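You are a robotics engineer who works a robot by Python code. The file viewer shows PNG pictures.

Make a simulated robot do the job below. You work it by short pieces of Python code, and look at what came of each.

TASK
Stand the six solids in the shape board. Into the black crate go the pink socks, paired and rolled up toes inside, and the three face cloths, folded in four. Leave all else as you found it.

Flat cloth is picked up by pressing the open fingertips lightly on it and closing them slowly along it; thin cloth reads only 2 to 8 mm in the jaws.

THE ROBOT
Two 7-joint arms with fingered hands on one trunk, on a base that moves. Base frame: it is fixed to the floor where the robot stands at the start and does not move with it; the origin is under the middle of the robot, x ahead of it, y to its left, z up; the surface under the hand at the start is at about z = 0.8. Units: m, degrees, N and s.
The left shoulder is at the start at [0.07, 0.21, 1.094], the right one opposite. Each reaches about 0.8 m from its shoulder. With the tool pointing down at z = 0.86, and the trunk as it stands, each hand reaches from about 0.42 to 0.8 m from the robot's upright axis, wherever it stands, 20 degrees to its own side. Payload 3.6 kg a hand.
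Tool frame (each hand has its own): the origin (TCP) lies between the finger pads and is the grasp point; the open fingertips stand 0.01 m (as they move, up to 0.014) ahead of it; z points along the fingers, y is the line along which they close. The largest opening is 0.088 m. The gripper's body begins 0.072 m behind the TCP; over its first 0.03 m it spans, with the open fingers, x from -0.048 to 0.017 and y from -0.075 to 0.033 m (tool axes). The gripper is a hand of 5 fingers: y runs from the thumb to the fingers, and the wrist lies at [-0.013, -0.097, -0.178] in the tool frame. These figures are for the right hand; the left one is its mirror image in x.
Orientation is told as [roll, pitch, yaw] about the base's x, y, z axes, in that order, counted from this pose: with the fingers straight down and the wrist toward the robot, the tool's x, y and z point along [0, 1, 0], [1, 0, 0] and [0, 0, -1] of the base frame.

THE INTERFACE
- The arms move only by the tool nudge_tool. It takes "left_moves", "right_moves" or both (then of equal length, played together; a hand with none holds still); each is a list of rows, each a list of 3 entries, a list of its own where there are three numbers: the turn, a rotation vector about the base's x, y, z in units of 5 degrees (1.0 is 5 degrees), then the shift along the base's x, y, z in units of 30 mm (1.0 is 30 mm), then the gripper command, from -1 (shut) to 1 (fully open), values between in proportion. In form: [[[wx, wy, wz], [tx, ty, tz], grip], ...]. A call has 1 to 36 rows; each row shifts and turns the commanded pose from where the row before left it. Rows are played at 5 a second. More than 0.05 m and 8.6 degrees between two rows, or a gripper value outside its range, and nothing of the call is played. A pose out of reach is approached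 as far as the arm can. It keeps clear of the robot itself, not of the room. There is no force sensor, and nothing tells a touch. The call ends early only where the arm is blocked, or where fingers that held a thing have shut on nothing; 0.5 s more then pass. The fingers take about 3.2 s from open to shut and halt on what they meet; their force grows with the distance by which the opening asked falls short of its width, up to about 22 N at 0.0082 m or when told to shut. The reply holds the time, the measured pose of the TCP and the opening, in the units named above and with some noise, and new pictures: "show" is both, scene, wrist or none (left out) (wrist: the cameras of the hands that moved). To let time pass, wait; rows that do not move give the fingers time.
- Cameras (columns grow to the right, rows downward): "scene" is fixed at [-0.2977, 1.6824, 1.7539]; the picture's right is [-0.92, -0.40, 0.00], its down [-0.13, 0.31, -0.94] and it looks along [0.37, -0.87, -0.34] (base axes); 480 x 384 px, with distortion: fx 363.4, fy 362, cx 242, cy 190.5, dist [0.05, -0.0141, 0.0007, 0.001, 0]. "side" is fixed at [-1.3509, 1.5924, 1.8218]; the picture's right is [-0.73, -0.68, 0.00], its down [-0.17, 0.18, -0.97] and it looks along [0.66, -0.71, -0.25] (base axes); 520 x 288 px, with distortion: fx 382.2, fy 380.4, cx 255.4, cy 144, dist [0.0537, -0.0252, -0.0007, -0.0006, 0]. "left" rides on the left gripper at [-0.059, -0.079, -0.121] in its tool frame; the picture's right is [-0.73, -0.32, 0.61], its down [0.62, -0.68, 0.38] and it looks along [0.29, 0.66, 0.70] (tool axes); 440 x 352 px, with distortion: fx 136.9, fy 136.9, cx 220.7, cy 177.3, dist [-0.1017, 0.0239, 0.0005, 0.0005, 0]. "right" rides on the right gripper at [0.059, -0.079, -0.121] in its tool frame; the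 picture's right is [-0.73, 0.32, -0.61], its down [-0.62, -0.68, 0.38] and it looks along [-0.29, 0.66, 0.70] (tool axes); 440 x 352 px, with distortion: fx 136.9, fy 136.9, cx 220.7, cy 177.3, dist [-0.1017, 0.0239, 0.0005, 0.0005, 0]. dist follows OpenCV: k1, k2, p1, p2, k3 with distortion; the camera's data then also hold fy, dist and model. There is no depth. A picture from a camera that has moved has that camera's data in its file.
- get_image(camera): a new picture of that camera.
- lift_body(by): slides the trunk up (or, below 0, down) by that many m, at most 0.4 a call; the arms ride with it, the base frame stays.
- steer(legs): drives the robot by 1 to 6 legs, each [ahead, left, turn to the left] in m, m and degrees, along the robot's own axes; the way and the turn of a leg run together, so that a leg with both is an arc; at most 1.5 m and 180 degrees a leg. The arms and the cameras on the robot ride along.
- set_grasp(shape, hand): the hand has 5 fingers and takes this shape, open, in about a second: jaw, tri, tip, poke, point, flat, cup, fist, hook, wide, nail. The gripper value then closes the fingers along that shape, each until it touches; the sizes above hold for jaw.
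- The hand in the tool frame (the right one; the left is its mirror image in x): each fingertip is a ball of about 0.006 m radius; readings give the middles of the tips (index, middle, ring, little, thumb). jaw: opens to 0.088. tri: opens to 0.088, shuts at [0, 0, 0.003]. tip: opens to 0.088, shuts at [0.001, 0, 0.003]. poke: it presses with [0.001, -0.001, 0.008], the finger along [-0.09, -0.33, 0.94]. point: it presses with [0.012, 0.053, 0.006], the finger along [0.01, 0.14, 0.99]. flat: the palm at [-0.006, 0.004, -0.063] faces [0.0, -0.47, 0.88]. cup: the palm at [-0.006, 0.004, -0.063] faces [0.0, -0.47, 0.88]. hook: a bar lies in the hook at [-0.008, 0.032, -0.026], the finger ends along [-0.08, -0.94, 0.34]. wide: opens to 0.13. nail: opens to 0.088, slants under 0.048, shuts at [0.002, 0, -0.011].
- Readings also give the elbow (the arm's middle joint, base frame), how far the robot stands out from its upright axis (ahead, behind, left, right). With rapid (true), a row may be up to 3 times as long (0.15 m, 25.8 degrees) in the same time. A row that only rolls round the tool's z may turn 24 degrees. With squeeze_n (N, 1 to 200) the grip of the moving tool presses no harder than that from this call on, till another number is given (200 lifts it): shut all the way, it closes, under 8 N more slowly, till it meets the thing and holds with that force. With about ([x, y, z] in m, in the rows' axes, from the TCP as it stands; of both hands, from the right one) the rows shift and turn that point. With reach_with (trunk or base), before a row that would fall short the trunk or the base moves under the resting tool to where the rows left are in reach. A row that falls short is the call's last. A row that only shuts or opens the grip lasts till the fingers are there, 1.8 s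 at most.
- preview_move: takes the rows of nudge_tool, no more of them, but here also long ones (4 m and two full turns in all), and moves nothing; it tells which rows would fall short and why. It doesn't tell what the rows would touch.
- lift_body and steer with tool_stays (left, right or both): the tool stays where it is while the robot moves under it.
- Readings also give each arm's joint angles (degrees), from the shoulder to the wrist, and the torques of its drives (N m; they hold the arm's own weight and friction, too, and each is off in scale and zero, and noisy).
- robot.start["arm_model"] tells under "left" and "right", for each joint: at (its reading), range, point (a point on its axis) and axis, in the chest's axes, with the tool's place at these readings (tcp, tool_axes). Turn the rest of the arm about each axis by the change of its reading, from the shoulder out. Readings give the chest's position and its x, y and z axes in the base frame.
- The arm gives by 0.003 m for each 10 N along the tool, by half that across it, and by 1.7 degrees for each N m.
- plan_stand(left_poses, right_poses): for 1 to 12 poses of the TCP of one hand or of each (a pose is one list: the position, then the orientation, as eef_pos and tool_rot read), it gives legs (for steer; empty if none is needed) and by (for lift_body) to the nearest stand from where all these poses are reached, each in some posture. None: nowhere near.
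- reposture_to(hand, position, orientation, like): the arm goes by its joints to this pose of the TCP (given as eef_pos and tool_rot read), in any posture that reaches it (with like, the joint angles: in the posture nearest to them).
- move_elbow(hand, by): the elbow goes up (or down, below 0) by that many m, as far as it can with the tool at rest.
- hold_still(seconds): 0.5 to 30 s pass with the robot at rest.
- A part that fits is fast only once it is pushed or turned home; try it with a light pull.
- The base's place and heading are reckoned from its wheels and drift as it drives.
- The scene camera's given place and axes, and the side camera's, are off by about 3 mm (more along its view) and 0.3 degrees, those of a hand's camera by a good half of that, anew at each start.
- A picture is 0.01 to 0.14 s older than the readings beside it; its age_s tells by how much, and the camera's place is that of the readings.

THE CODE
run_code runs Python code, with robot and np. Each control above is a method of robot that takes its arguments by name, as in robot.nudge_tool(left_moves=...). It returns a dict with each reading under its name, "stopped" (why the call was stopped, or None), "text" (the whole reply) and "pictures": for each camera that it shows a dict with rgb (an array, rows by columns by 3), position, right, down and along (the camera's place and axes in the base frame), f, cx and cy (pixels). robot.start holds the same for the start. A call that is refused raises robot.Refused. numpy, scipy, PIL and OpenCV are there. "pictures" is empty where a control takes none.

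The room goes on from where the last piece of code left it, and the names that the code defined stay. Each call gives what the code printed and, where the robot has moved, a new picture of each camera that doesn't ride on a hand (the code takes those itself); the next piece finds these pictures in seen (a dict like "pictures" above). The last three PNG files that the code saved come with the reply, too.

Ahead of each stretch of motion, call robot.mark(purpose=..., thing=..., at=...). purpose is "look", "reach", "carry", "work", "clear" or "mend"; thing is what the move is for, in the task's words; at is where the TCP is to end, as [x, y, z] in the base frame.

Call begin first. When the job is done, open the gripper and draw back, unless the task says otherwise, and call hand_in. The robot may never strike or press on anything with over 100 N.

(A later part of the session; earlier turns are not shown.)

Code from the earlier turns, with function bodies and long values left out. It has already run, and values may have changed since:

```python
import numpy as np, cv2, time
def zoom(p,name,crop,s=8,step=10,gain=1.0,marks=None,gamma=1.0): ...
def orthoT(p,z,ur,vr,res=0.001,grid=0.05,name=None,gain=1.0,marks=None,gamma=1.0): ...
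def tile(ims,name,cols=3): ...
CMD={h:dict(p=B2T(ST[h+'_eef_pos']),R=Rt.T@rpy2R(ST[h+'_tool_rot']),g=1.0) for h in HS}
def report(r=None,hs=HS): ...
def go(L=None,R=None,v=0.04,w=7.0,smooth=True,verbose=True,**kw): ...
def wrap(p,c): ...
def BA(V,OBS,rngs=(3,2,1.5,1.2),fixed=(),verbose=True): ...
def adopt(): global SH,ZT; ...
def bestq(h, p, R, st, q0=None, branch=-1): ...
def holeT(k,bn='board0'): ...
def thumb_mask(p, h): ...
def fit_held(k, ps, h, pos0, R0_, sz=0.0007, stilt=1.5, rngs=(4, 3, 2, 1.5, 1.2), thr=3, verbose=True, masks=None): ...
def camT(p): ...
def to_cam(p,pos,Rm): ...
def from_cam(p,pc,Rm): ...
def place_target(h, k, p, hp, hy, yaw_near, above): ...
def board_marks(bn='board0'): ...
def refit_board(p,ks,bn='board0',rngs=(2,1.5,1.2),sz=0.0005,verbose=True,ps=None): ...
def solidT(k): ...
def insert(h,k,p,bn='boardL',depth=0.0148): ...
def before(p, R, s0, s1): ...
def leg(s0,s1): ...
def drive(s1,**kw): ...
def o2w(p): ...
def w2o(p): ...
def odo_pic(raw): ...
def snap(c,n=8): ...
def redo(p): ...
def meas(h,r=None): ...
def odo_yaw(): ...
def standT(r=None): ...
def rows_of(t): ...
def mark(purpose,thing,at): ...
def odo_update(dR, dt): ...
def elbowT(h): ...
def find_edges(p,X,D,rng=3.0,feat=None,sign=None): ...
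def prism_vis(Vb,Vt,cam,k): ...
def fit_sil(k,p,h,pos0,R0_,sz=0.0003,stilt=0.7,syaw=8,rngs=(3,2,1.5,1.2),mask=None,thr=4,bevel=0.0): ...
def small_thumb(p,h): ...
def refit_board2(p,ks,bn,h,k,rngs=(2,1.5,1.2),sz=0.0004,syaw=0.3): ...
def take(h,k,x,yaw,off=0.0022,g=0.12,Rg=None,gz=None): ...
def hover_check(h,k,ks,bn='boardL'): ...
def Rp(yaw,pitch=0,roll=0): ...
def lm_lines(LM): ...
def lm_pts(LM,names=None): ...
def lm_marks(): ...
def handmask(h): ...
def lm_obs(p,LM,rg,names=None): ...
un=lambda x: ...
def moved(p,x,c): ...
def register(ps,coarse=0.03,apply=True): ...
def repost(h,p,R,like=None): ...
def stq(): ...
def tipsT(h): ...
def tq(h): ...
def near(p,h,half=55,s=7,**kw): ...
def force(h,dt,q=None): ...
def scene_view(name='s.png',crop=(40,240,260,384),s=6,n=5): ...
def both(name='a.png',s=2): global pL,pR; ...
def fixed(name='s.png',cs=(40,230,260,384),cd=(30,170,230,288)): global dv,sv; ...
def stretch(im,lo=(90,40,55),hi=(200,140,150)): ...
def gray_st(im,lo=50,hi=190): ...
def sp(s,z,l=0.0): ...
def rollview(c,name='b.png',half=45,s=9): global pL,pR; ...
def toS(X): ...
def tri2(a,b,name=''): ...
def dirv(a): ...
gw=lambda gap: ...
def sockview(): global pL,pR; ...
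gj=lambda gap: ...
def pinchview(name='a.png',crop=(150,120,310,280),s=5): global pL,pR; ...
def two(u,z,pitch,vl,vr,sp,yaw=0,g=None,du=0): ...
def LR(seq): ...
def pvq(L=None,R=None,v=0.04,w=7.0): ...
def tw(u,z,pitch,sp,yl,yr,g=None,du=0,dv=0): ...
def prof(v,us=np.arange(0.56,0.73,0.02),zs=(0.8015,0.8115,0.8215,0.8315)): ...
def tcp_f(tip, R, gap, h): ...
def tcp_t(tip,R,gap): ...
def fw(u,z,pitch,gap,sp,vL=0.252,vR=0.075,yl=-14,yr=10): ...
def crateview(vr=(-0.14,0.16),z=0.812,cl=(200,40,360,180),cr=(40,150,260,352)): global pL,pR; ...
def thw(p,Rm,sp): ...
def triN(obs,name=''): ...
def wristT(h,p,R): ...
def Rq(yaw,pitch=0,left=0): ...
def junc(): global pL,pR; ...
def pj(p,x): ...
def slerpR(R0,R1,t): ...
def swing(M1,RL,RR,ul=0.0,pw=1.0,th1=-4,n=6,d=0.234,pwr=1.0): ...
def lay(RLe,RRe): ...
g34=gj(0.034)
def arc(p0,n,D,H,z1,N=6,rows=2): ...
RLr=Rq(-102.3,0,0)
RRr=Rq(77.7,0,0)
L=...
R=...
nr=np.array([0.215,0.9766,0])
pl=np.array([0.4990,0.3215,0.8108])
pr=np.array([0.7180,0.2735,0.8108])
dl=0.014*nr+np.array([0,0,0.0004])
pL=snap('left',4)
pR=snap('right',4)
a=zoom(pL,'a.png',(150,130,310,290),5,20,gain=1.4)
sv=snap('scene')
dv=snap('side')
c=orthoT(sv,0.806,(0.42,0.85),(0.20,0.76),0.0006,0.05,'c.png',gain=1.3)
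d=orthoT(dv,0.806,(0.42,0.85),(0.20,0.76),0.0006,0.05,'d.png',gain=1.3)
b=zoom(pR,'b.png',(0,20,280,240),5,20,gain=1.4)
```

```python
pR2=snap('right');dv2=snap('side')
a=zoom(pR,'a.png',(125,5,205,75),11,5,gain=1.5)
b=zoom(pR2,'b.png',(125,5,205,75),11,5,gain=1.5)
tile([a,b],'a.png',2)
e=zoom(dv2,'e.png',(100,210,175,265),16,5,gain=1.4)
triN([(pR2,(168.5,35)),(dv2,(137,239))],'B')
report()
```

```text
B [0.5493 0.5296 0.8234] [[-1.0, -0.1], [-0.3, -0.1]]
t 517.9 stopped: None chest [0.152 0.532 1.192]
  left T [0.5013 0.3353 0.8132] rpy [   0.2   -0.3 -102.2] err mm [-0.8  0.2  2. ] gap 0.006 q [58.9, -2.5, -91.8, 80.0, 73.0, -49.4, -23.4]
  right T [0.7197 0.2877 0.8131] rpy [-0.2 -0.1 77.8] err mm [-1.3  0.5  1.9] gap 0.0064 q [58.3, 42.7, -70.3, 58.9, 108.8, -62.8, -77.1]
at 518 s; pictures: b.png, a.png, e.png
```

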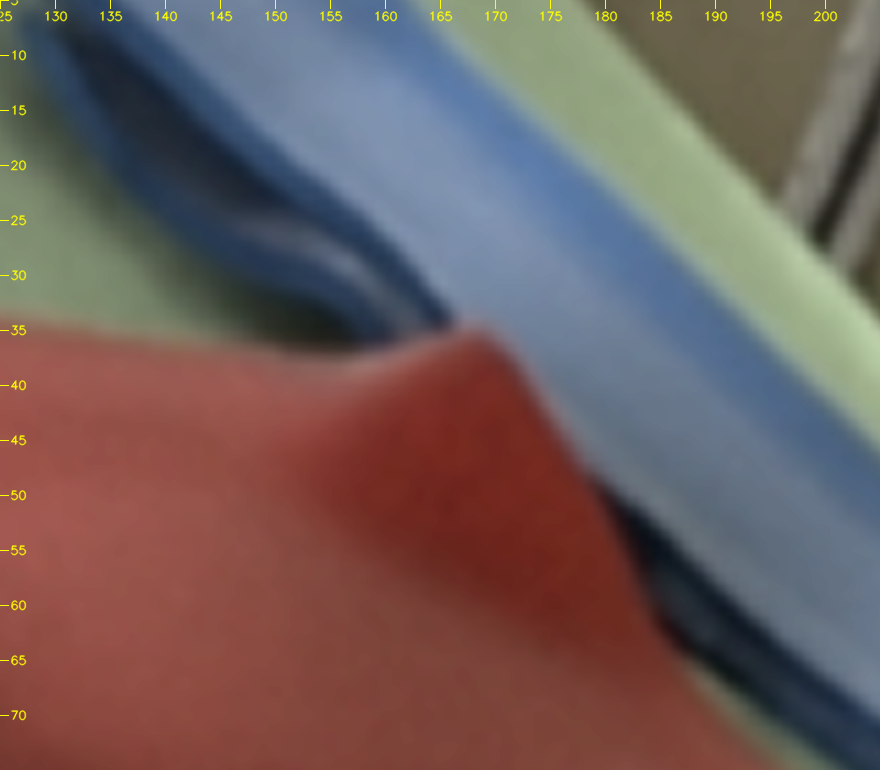

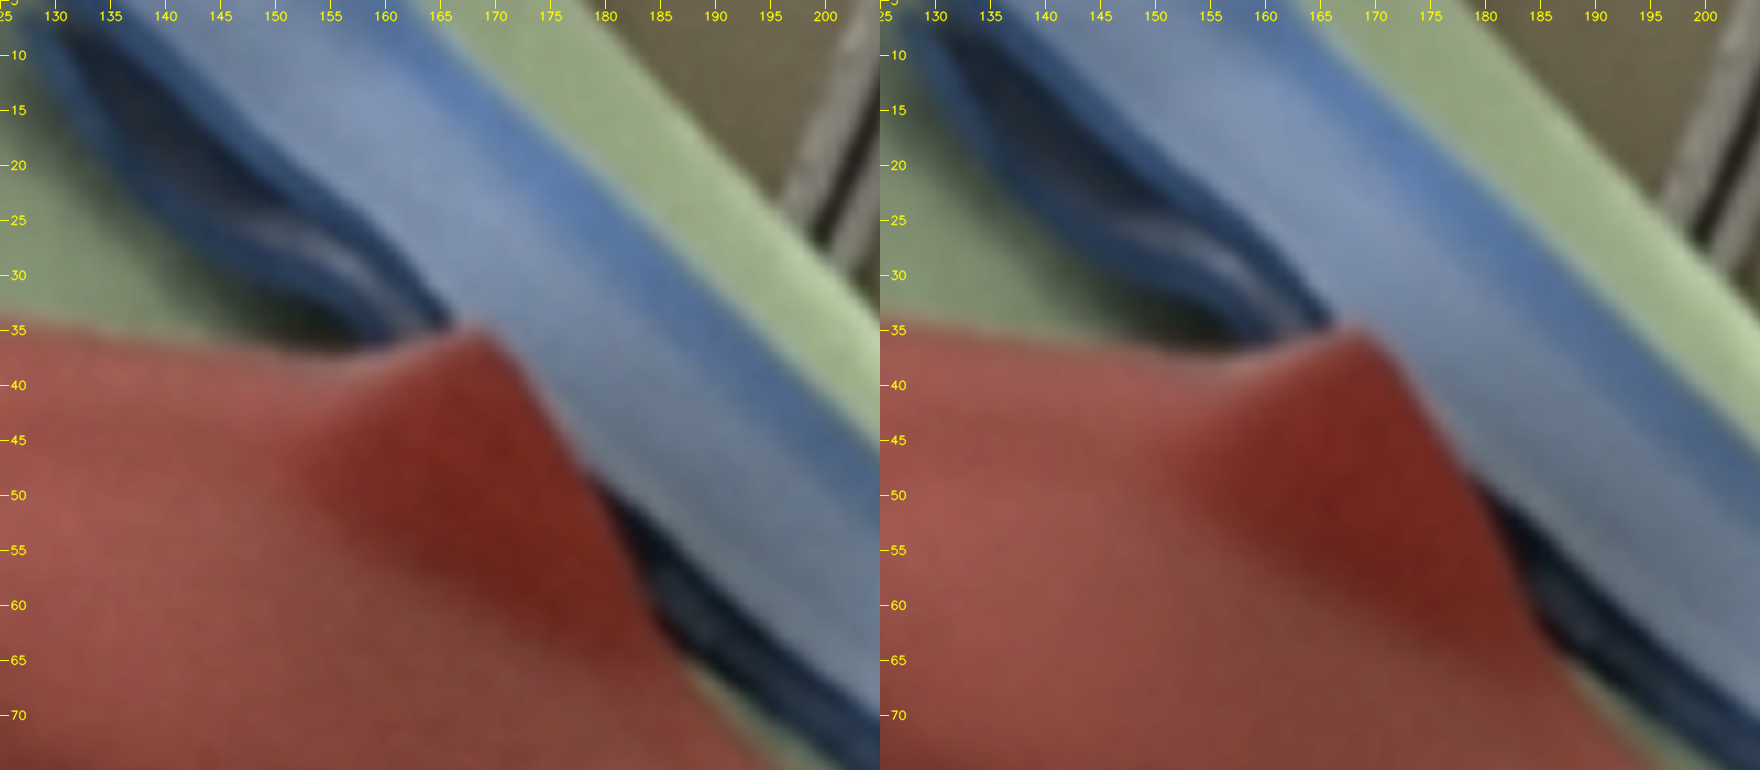

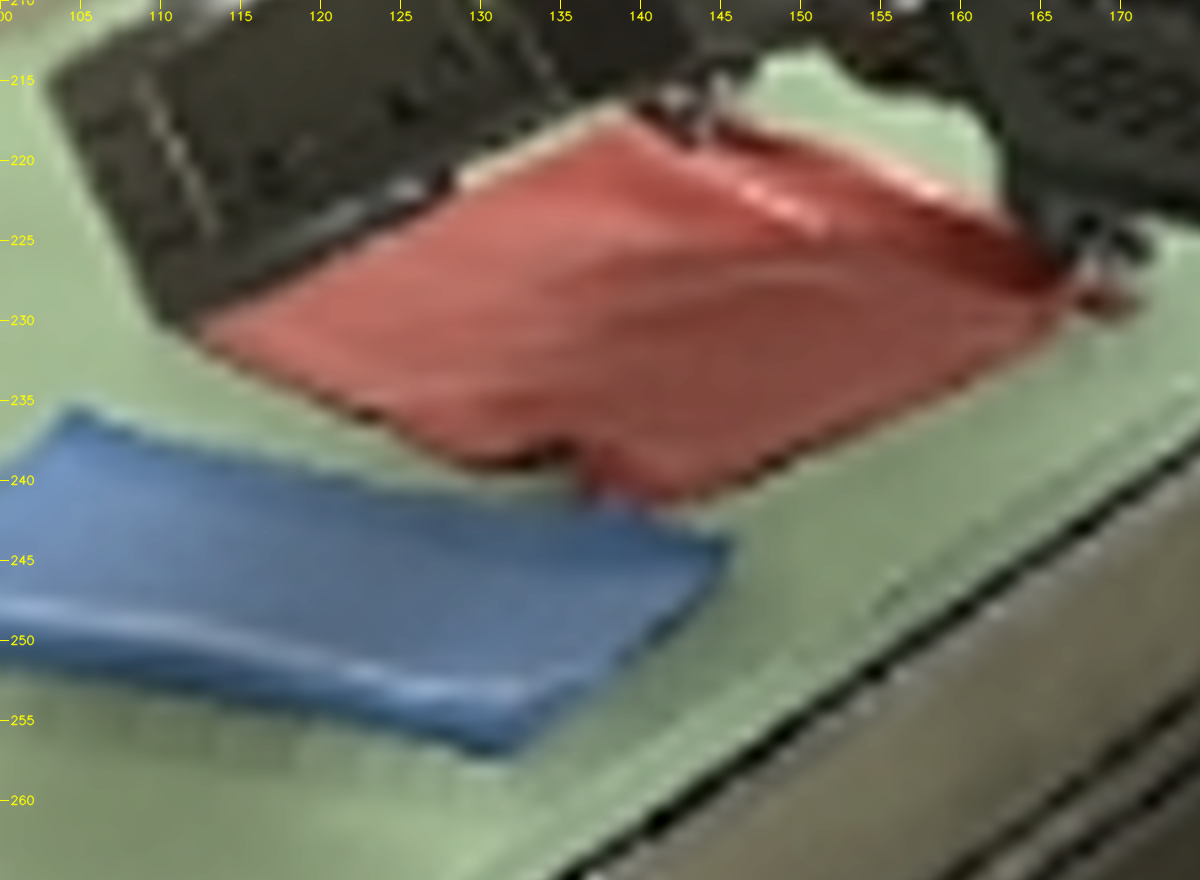

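```python
p0l=np.array([0.5013,0.3353,0.813]); p0r=np.array([0.7200,0.2877,0.813])
nr2=np.array([0.185,0.9827,0])
L=arc(p0l,nr2,0.136,0.052,0.826); R=arc(p0r,nr2,0.155,0.056,0.826)
print(np.linalg.norm(L[-1][0]-R[-1][0]),np.linalg.norm(p0l-p0r))
if pvq(L=L,R=R):
    mark('work','red face cloth (first fold)',R[-1][0])
    go(L=L,R=R)
    pL=snap('left');pR=snap('right');sv=snap('scene');dv=snap('side')
    a=zoom(pL,'a.png',(60,100,340,352),3,20,gain=1.4)
    b=zoom(pR,'b.png',(0,40,300,340),3,20,gain=1.4)
    tile([a,b],'a.png',2)
    d=orthoT(pL,0.808,(0.45,0.83),(0.30,0.62),0.0005,0.02,'b.png',gain=1.3)
    e=orthoT(pR,0.808,(0.45,0.83),(0.30,0.62),0.0005,0.02,'b.png',gain=1.3)
    tile([d,e],'b.png',2)
    e=zoom(dv,'c.png',(80,200,180,265),12,5,gain=1.4)
```

```text
0.22409010667294088 0.223820128674791
12 rows: every row is in reach
t 521.3 stopped: None chest [0.153 0.533 1.192]
  left T [0.526  0.4706 0.8258] rpy [   0.1   -0.1 -102.1] err mm [-0.5  1.6 -0.2] gap 0.0032 q [60.2, 21.5, -89.1, 99.4, 78.2, -51.2, -29.9]
  right T [0.7471 0.4411 0.8261] rpy [-0.1  0.1 77.9] err mm [-1.6  1.   0.1] gap 0.0064 q [62.8, 26.7, -74.3, 58.5, 99.5, -57.1, -59.7]
at 521 s; pictures: scene, side, a.png, b.png, c.png
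```

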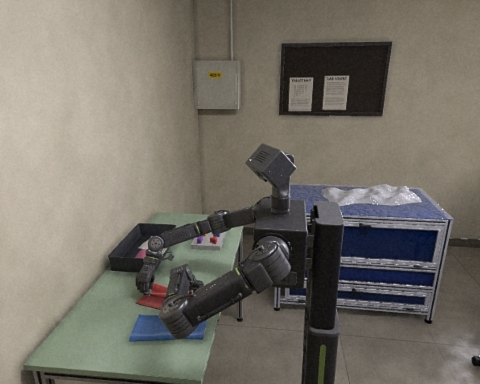

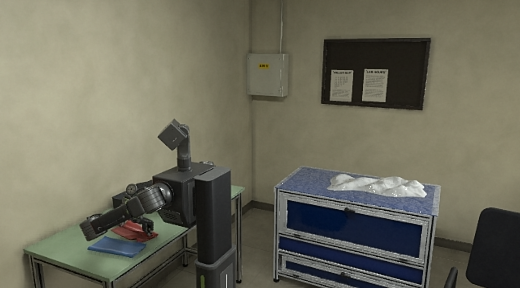

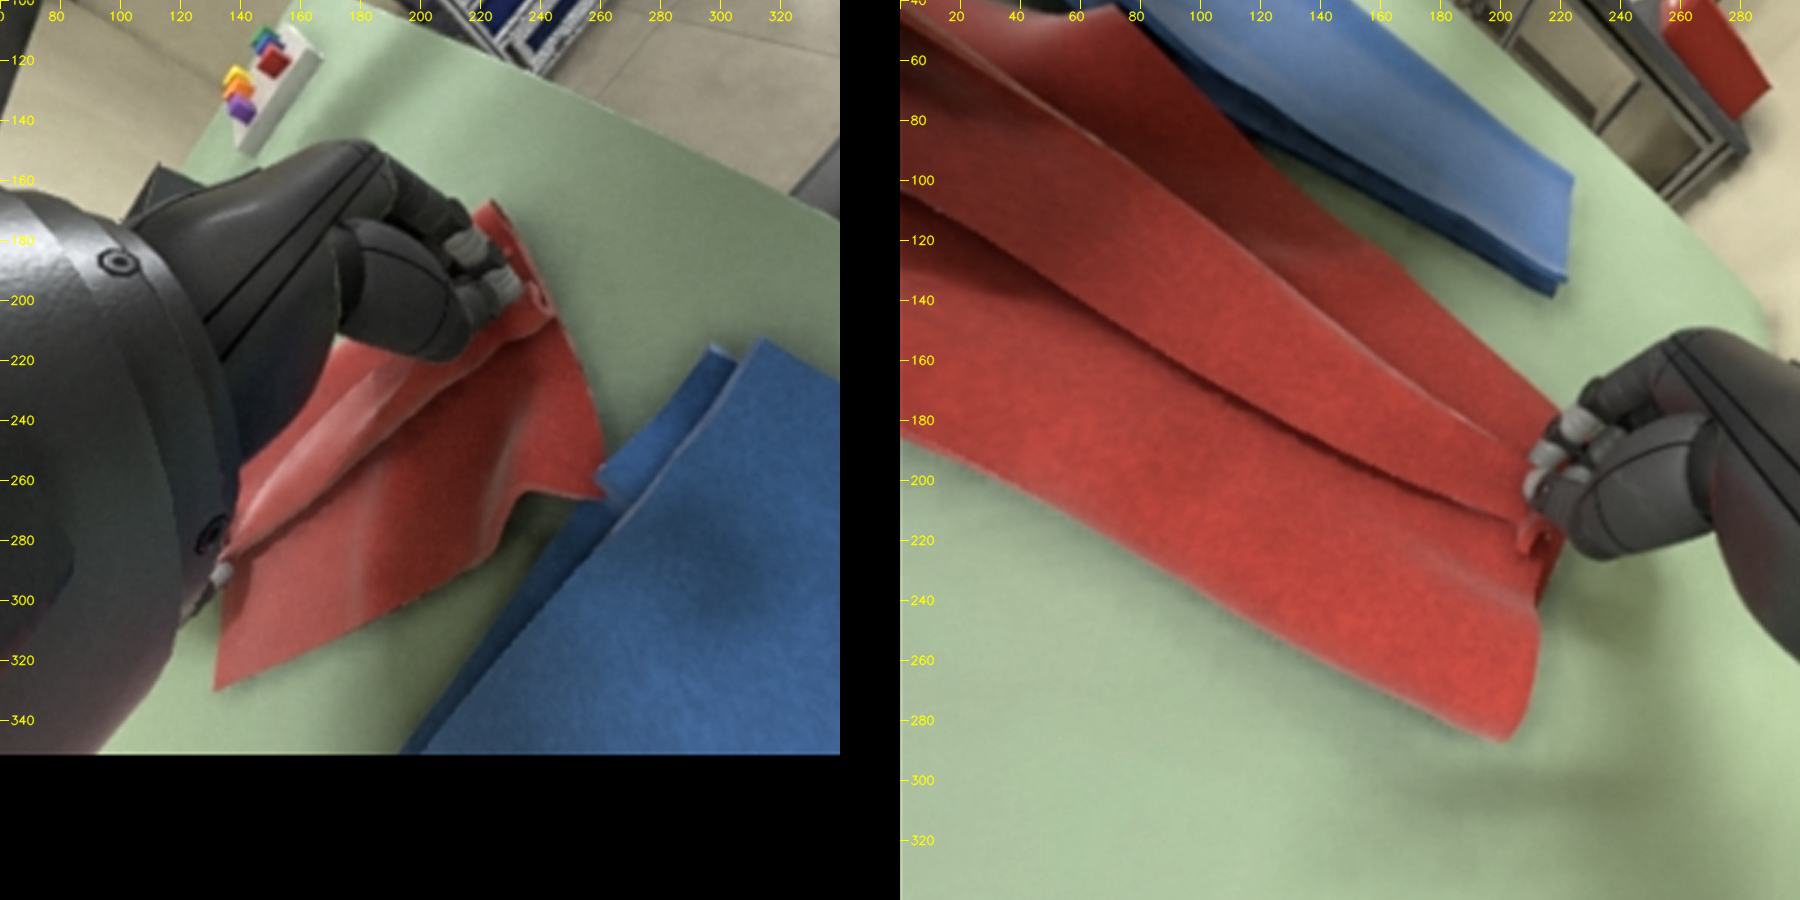

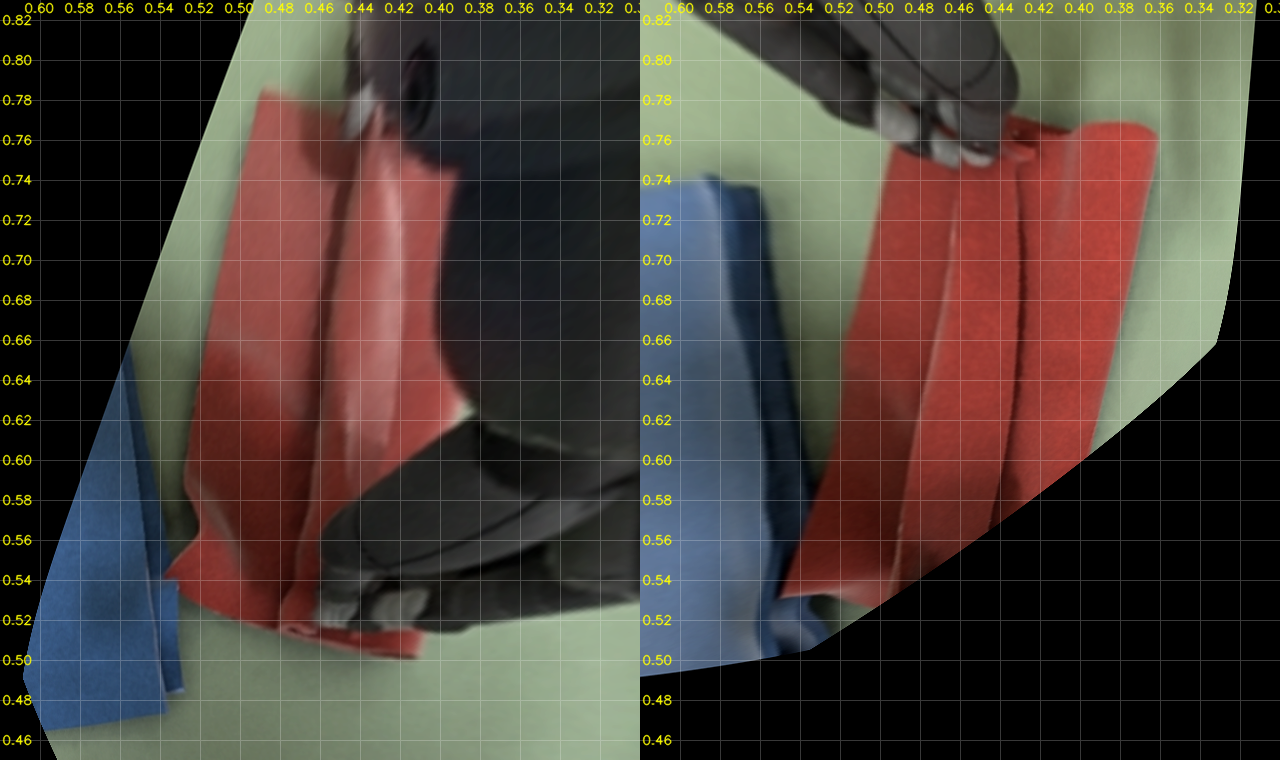

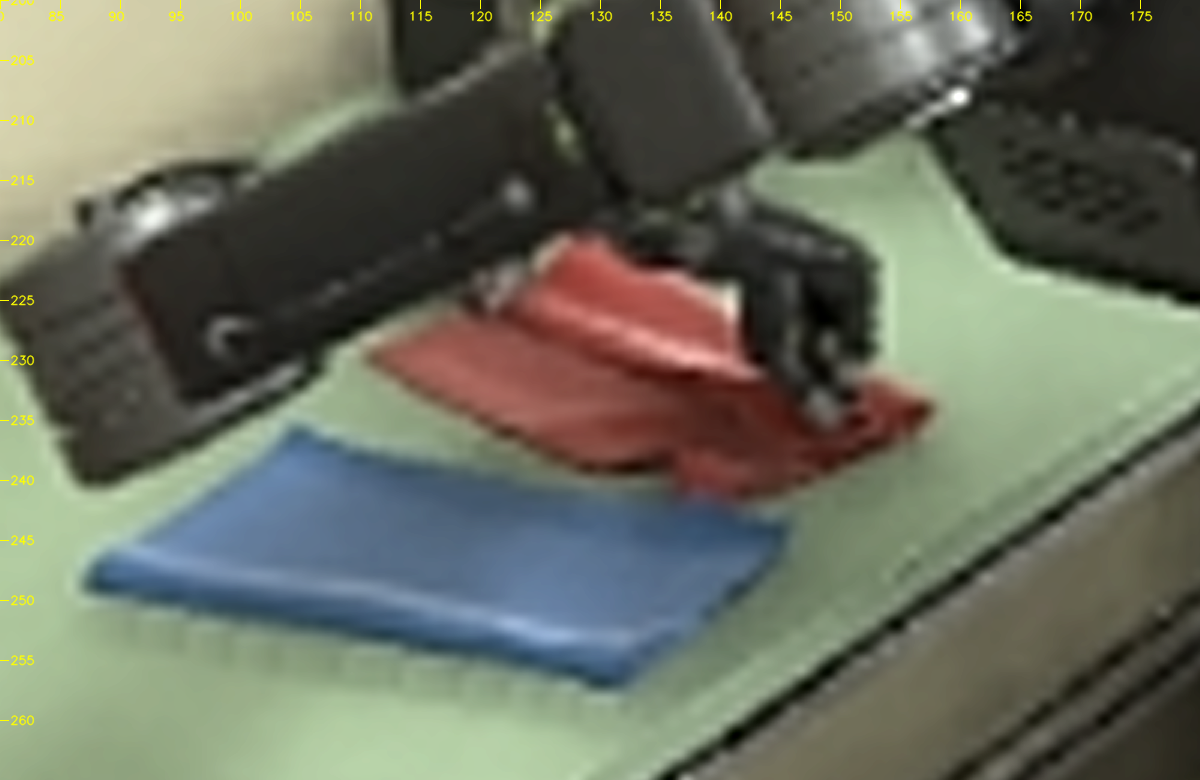

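```python
pl=CMD['left']['p'].copy(); pr=CMD['right']['p'].copy()
g=gj(0.026)
er=np.array([0.9827,-0.185,0])
seq=[(np.array([0,0,0.0]),gj(0.018),1),(np.array([0,0,0.004]),g,2),(np.array([0,0,0.022]),g,2),(-0.03*nr2+[0,0,0.026],gj(0.012),3)]
mark('work','red face cloth (smooth out its hem)',pr+seq[-1][0])
go(L=[(pl+d+(0.008*er if i==3 else 0),Rq(-100.7,4,0) if i==3 else None,gg,n) for i,(d,gg,n) in enumerate(seq)],R=[(pr+d-(0.012*er if i==3 else 0),Rq(79.3,-5,0) if i==3 else None,gg,n) for i,(d,gg,n) in enumerate(seq)],smooth=False)
pL=snap('left');pR=snap('right');dv=snap('side');sv=snap('scene')
a=zoom(pL,'a.png',(100,140,320,340),4,10,gain=1.4)
b=zoom(pR,'b.png',(20,80,280,320),4,20,gain=1.4)
tile([a,b],'a.png',2)
d=orthoT(pL,0.817,(0.45,0.83),(0.30,0.62),0.0005,0.02,'b.png',gain=1.3)
e=orthoT(pR,0.817,(0.45,0.83),(0.30,0.62),0.0005,0.02,'b.png',gain=1.3)
tile([d,e],'b.png',2)
e=zoom(dv,'c.png',(80,200,180,265),12,5,gain=1.4)
```

```text
t 524.2 stopped: None chest [0.153 0.532 1.192]
  left T [0.5288 0.4393 0.8517] rpy [  -0.3    3.9 -100.9] err mm [ 0.1  1.4 -0.3] gap 0.0164 q [64.2, 14.5, -88.8, 97.2, 76.2, -56.7, -21.7]
  right T [0.7303 0.4134 0.8523] rpy [-0.2 -4.9 79.3] err mm [-1.   0.6  0.3] gap 0.0136 q [61.7, 35.4, -72.0, 67.8, 105.1, -57.4, -62.6]
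at 524 s; pictures: scene, side, b.png, c.png
```

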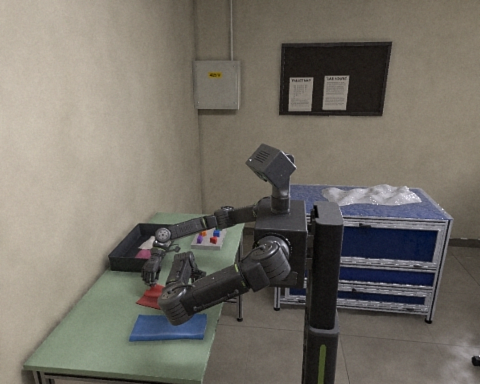

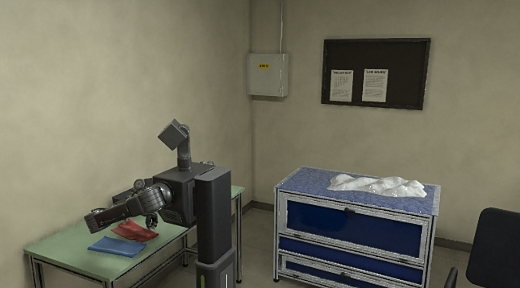

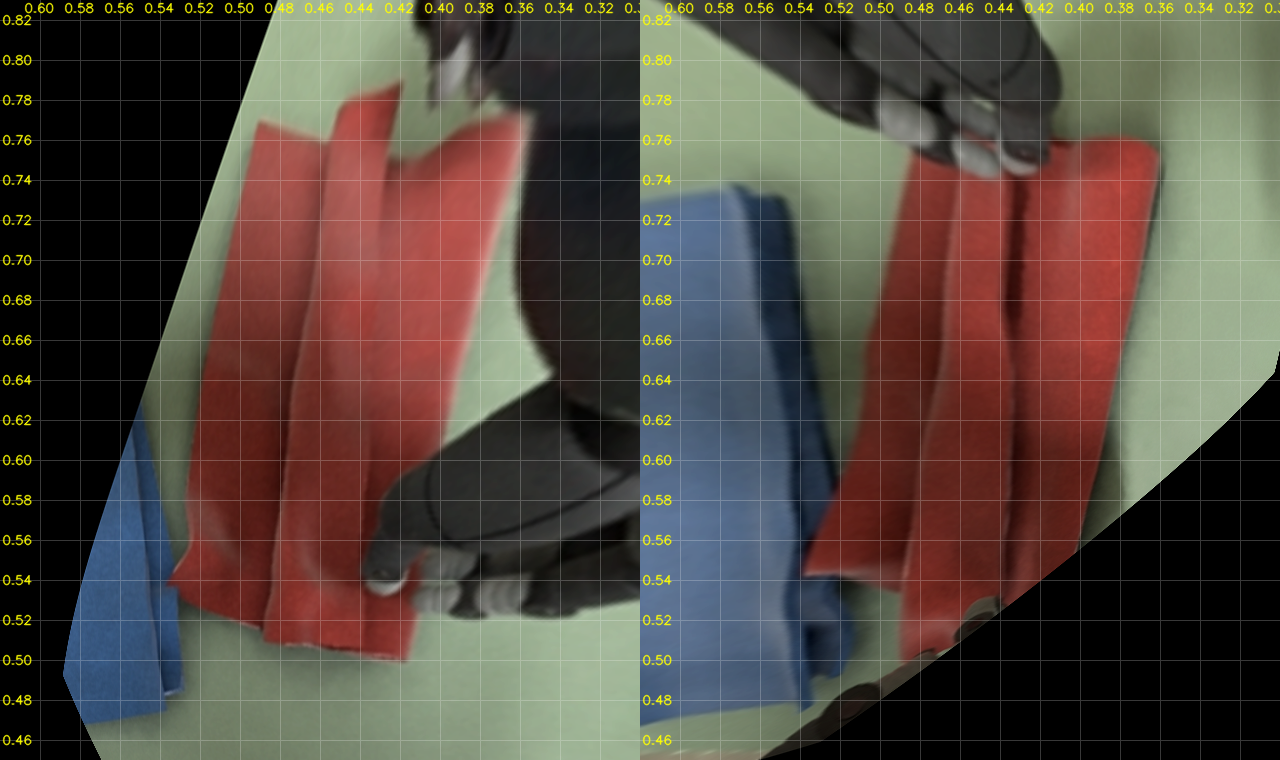

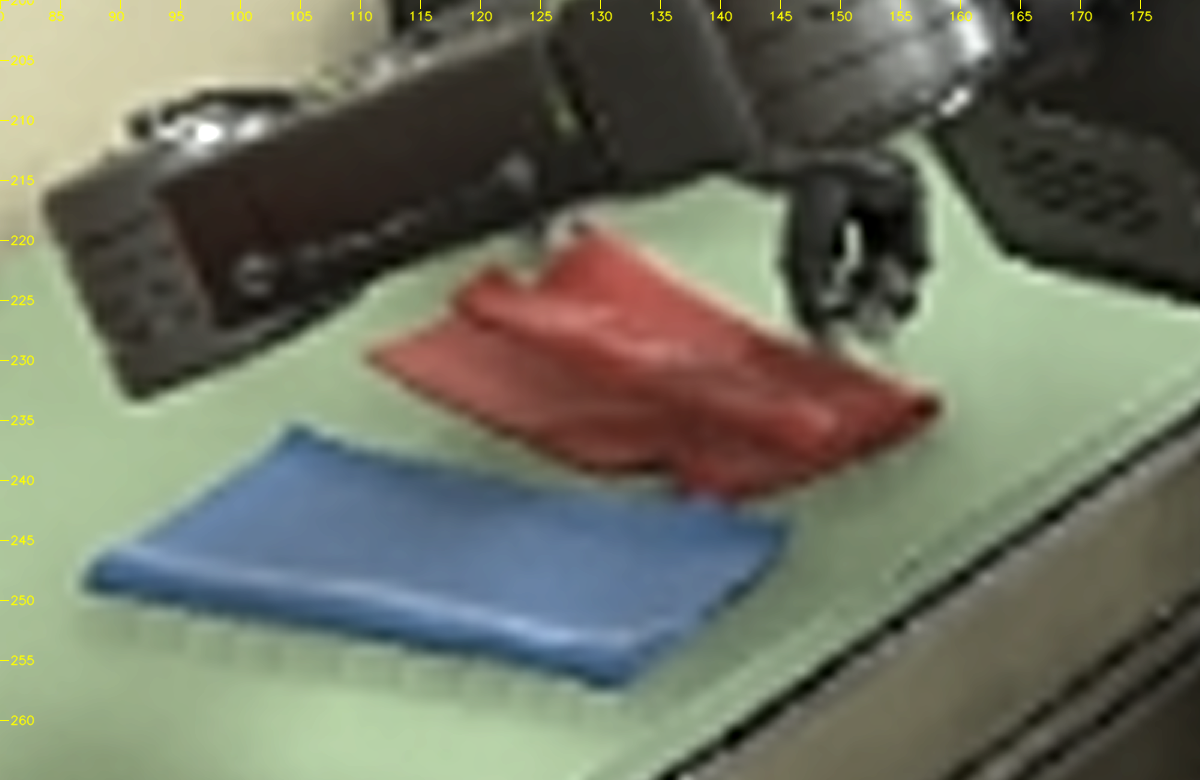

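```python
RLs=Rq(-100.7,4,0); RRs=Rq(79.3,-5,0)
al=np.array([0.5445,0.4045,0.8110]); ar=np.array([0.712,0.398,0.8115])
g0=0.012
pl=tcp_f(al,RLs,g0,'left'); pr=tcp_t(ar,RRs,g0)
print(pl,pr)
L=[(pl+[0,0,0.018],RLs,gj(g0),2),(pl,RLs,gj(g0),3),(pl,RLs,gj(g0),1)]
R=[(pr+[0,0,0.018],RRs,gj(g0),2),(pr,RRs,gj(g0),3),(pr,RRs,gj(g0),1)]
for gp in np.linspace(0.012,0.088,5)[1:]:
    L.append((tcp_f(al,RLs,gp,'left'),RLs,gj(gp),4)); R.append((tcp_t(ar,RRs,gp),RRs,gj(gp),4))
t0={h:tq(h) for h in ['left','right']}
if pvq(L=L,R=R):
    go(L=L,R=R,smooth=False)
    for h in ['left','right']: print(h,force(h,tq(h)-t0[h]),tipsT(h).round(4))
    pL=snap('left');pR=snap('right');dv=snap('side');sv=snap('scene')
    a=zoom(pL,'a.png',(100,120,340,340),4,20,gain=1.4)
    b=zoom(pR,'b.png',(0,60,260,320),3,20,gain=1.4)
    tile([a,b],'a.png',2)
    e=zoom(dv,'c.png',(80,200,180,265),12,5,gain=1.4)
```

```text
[0.5448 0.4169 0.8154] [0.7143 0.4101 0.8146]
22 rows: every row is in reach
t 529.2 stopped: None chest [0.153 0.532 1.193]
  left T [0.5509 0.4559 0.8184] rpy [  -0.2    3.9 -101. ] err mm [-1.   1.8  0.4] gap 0.088 q [62.0, 15.6, -89.8, 90.9, 78.9, -53.6, -30.1]
  right T [0.7197 0.4482 0.8185] rpy [-0.1 -4.8 79.3] err mm [-1.6  1.   0.6] gap 0.0804 q [59.2, 31.6, -74.5, 67.2, 102.7, -52.3, -60.9]
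left [ 0.2 -1.1 -1.3] [[0.5369 0.4081 0.8129]
 [0.5514 0.4054 0.8111]
 [0.5632 0.4014 0.8148]
 [0.5767 0.404  0.8305]
 [0.5602 0.5049 0.821 ]]
right [-0.3 -1.   0.9] [[0.723  0.4985 0.821 ]
 [0.7387 0.4951 0.8192]
 [0.7513 0.4928 0.8225]
 [0.7631 0.4854 0.8372]
 [0.7095 0.4011 0.8137]]
at 537 s; pictures: scene, side, b.png, a.png, c.png
```

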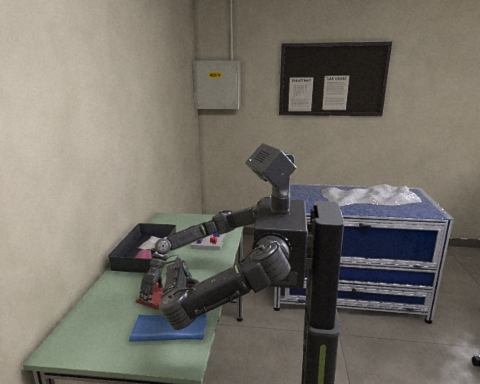

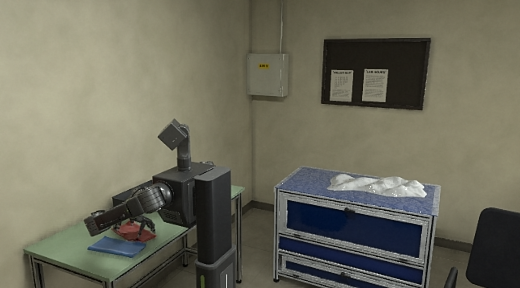

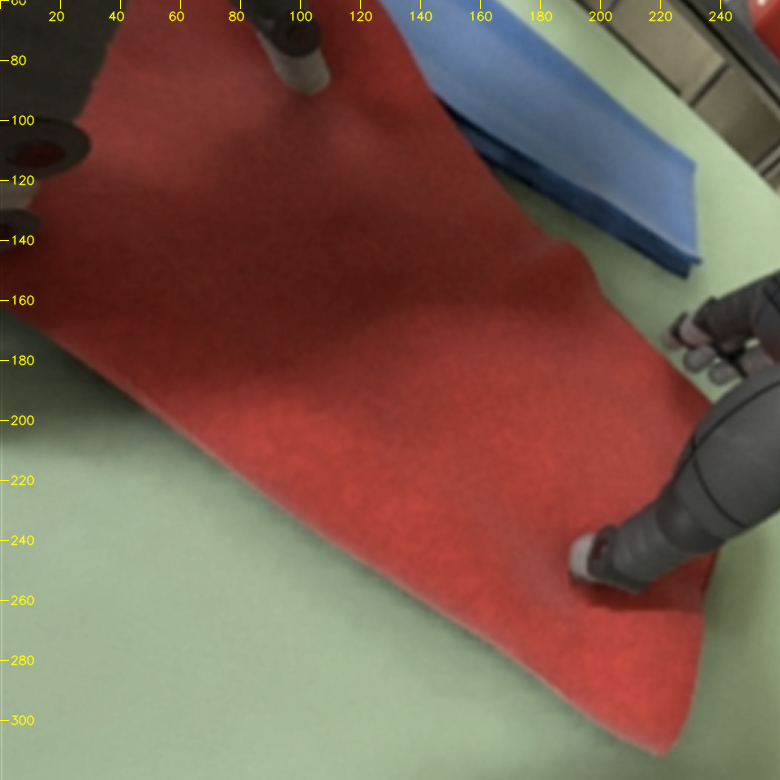

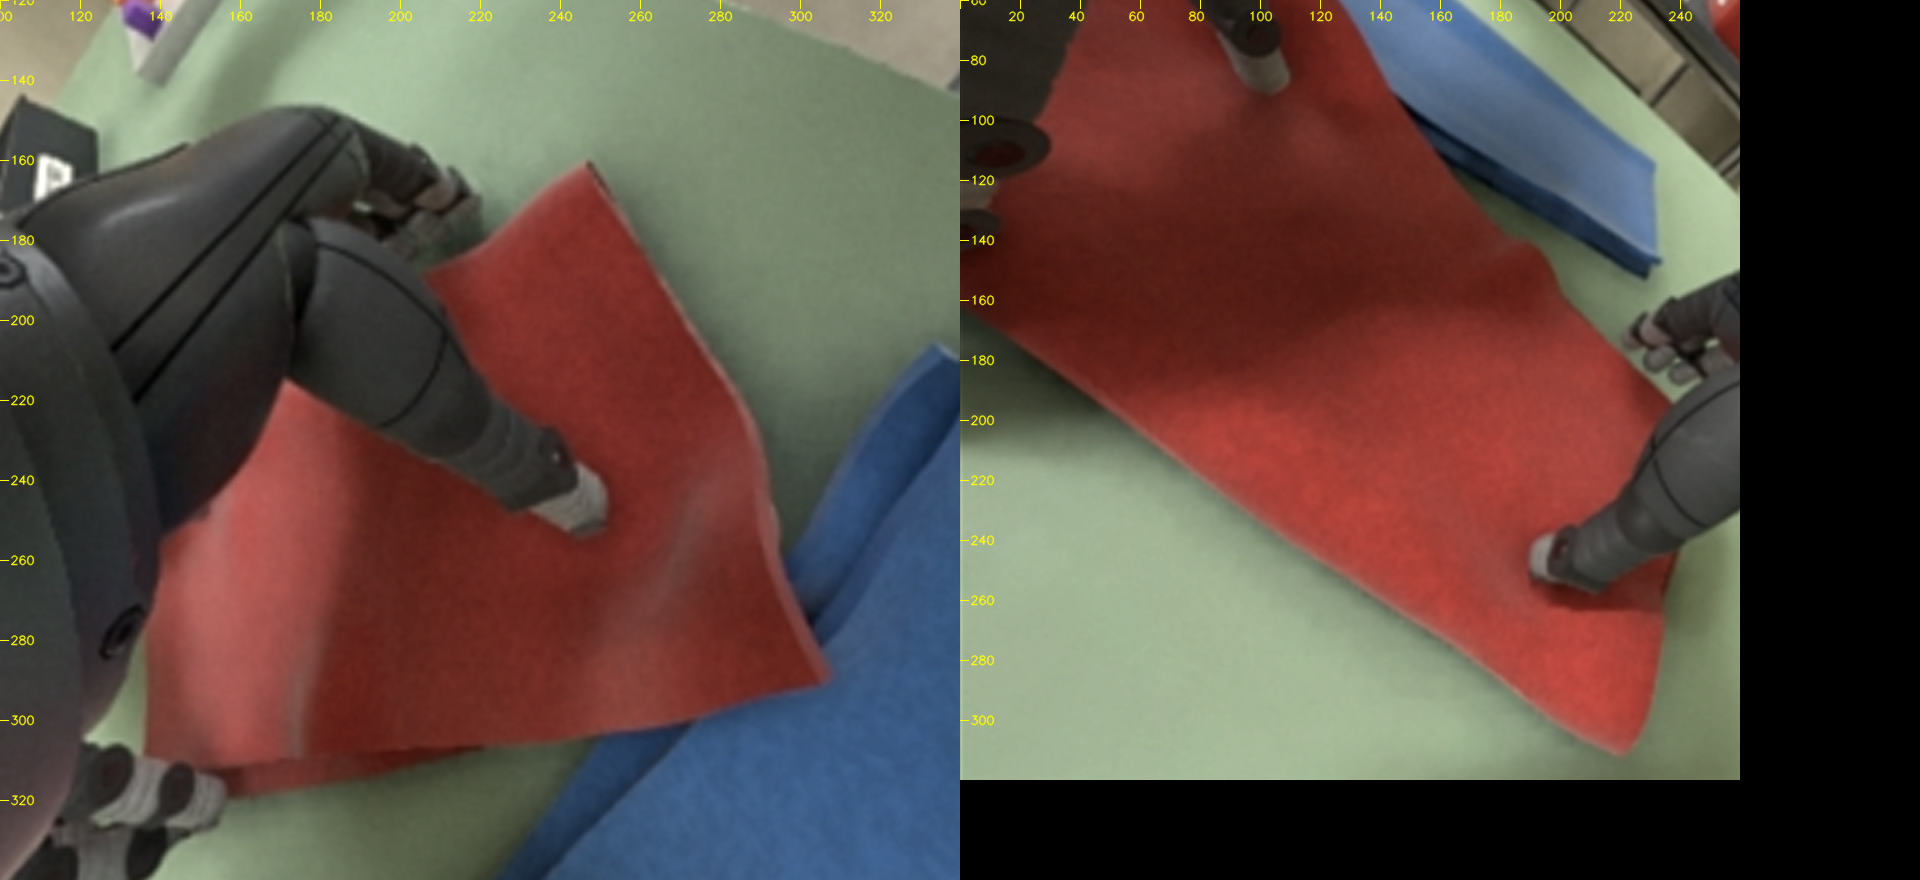

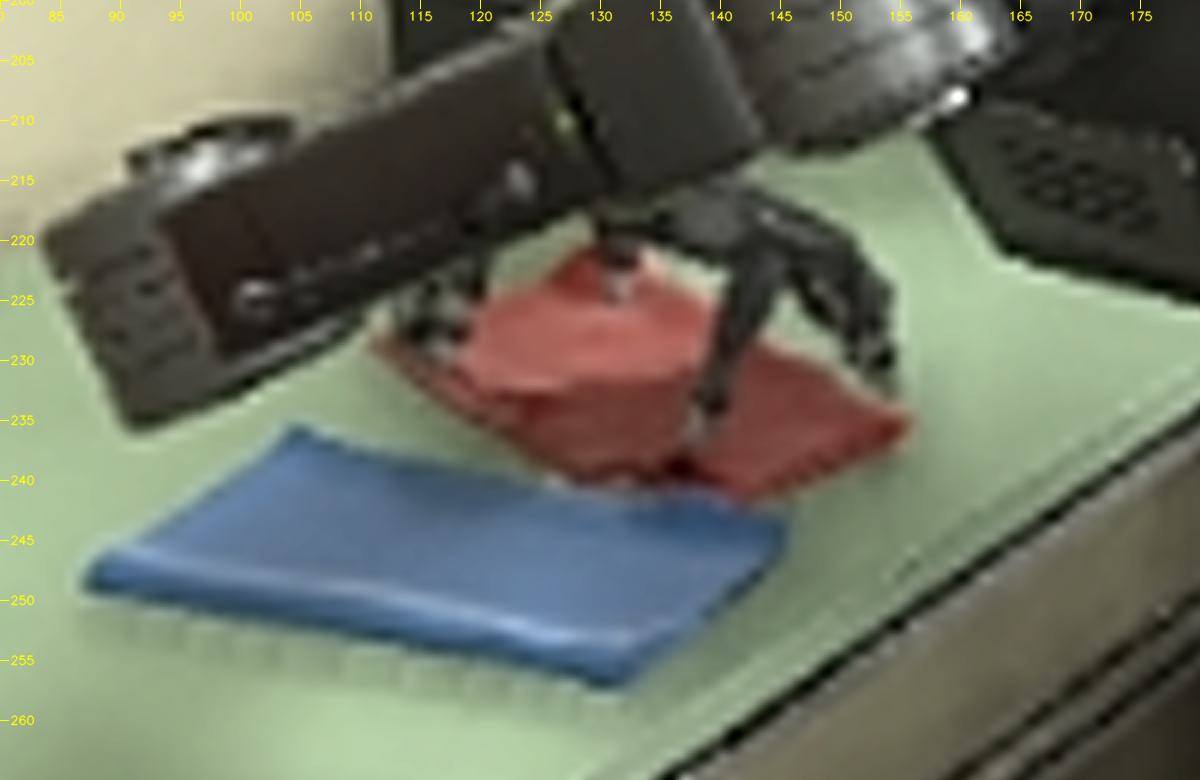

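```python
pl=CMD['left']['p'].copy(); pr=CMD['right']['p'].copy()
g50=gj(0.05)
def appr(lean,vL=0.615,vR=0.455,z=0.87,yl=8,yr=-11):
    L=[(pl+[0,0,0.03],None,None,2),(np.array([0.56,0.56,0.89]),Rq(-75,0,0),gj(0.07),4),(np.array([0.59,0.64,0.89]),Rq(-35,0,lean/2),g50,6),(np.array([0.603,vL,z]),Rq(yl,0,lean),g50,7)]
    R=[(pr+[0,0,0.03],None,None,2),(np.array([0.71,0.44,0.88]),Rq(60,0,0),gj(0.07),4),(np.array([0.67,0.43,0.885]),Rq(25,0,-lean/2),g50,6),(np.array([0.645,vR,z]),Rq(yr,0,-lean),g50,7)]
    return L,R
for lean,vL,vR in [(0,0.615,0.455),(10,0.615,0.455),(10,0.625,0.445),(15,0.615,0.455)]:
    L,R=appr(lean,vL,vR)
    print(lean,vL,vR,pvq(L=L,R=R))
```

```text
19 rows: every row is in reach
0 0.615 0.455 True
19 rows: every row is in reach
10 0.615 0.455 True
19 rows: every row is in reach
10 0.625 0.445 True
19 rows: every row is in reach
15 0.615 0.455 True
at 540 s; pictures: scene, side
```

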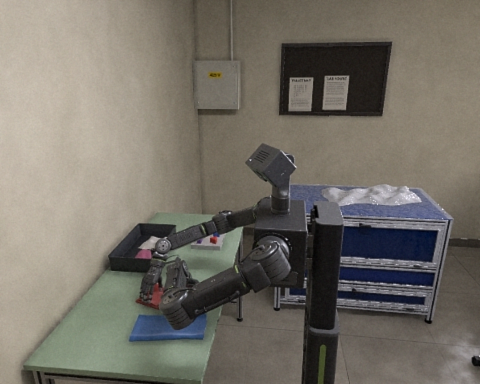

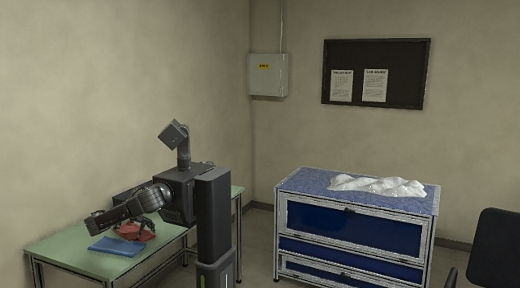

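```python
def camp(h,p,R_): return p+R_@np.array([0.059 if h=='right' else -0.059,-0.079,-0.121])
for lean,vL,vR in [(0,0.56,0.50),(0,0.58,0.48),(0,0.60,0.47),(0,0.615,0.455),(10,0.615,0.455)]:
    L,R=appr(lean,vL,vR)
    print(lean,vL,vR,pvq(L=L,R=R),np.linalg.norm(camp('left',L[-1][0],L[-1][1])-camp('right',R[-1][0],R[-1][1])).round(3))
```

```text
19 rows: left hand would fall short: row 18, 19 (row 18: the arm would meet the other arm; short by 0.003 m and 2.0 degrees; another posture of the arm reaches the last pose; with reach_with the robot looks for a place from which the rows are in reach)
0 0.56 0.5 False 0.094
19 rows: every row is in reach
0 0.58 0.48 True 0.062
19 rows: every row is in reach
0 0.6 0.47 True 0.047
19 rows: every row is in reach
0 0.615 0.455 True 0.049
19 rows: every row is in reach
10 0.615 0.455 True 0.075
at 543 s; pictures: scene, side
```

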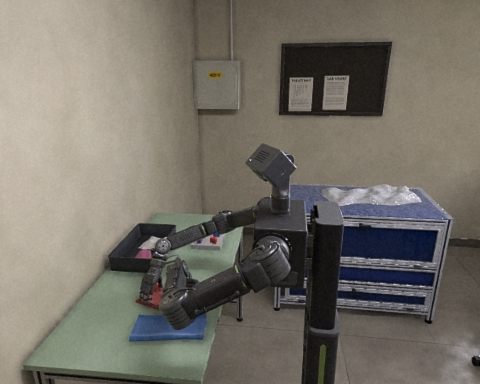

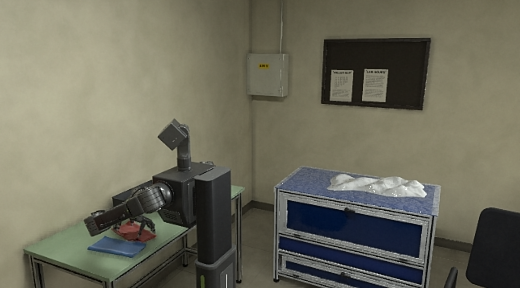

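```python
L,R=appr(12,0.622,0.452,z=0.868)
print(np.linalg.norm(camp('left',L[-1][0],L[-1][1])-camp('right',R[-1][0],R[-1][1])).round(3),[np.linalg.norm(camp('left',a[0],a[1])-camp('right',b[0],b[1])).round(3) for a,b in zip(L[1:],R[1:])])
if pvq(L=L,R=R):
    mark('reach','red and blue face cloths (middles, for the second fold)',(0.645,0.452,0.815))
    go(L=L,R=R)
    pL=snap('left');pR=snap('right');dv=snap('side');sv=snap('scene')
    d=orthoT(pL,0.811,(0.44,0.82),(0.33,0.73),0.0005,0.02,'b.png',gain=1.3)
    e=orthoT(pR,0.811,(0.44,0.82),(0.33,0.73),0.0005,0.02,'b.png',gain=1.3)
    tile([d,e],'b.png',2)
    a=zoom(pL,'a.png',(140,40,440,352),3,20,gain=1.4)
    b=zoom(pR,'d.png',(0,40,300,352),3,20,gain=1.4)
    tile([a,b],'a.png',2)
    e=zoom(dv,'c.png',(80,190,180,265),12,5,gain=1.4)
```

```text
0.091 [np.float64(0.259), np.float64(0.224), np.float64(0.091)]
19 rows: every row is in reach
t 550.6 stopped: None chest [0.152 0.533 1.192]
  left T [0.6025 0.6236 0.8676] rpy [-12.   -0.2   7.7] err mm [-0.5  1.6 -0.4] gap 0.0504 q [49.2, 41.5, -76.7, 124.1, 20.1, -80.9, 91.2]
  right T [0.643  0.4524 0.8679] rpy [ 11.9   0.2 -10.7] err mm [-2.   0.4 -0.1] gap 0.0488 q [51.8, 41.4, -75.1, 116.9, 24.0, -77.4, 89.2]
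at 551 s; pictures: scene, side, d.png, a.png, c.png
```

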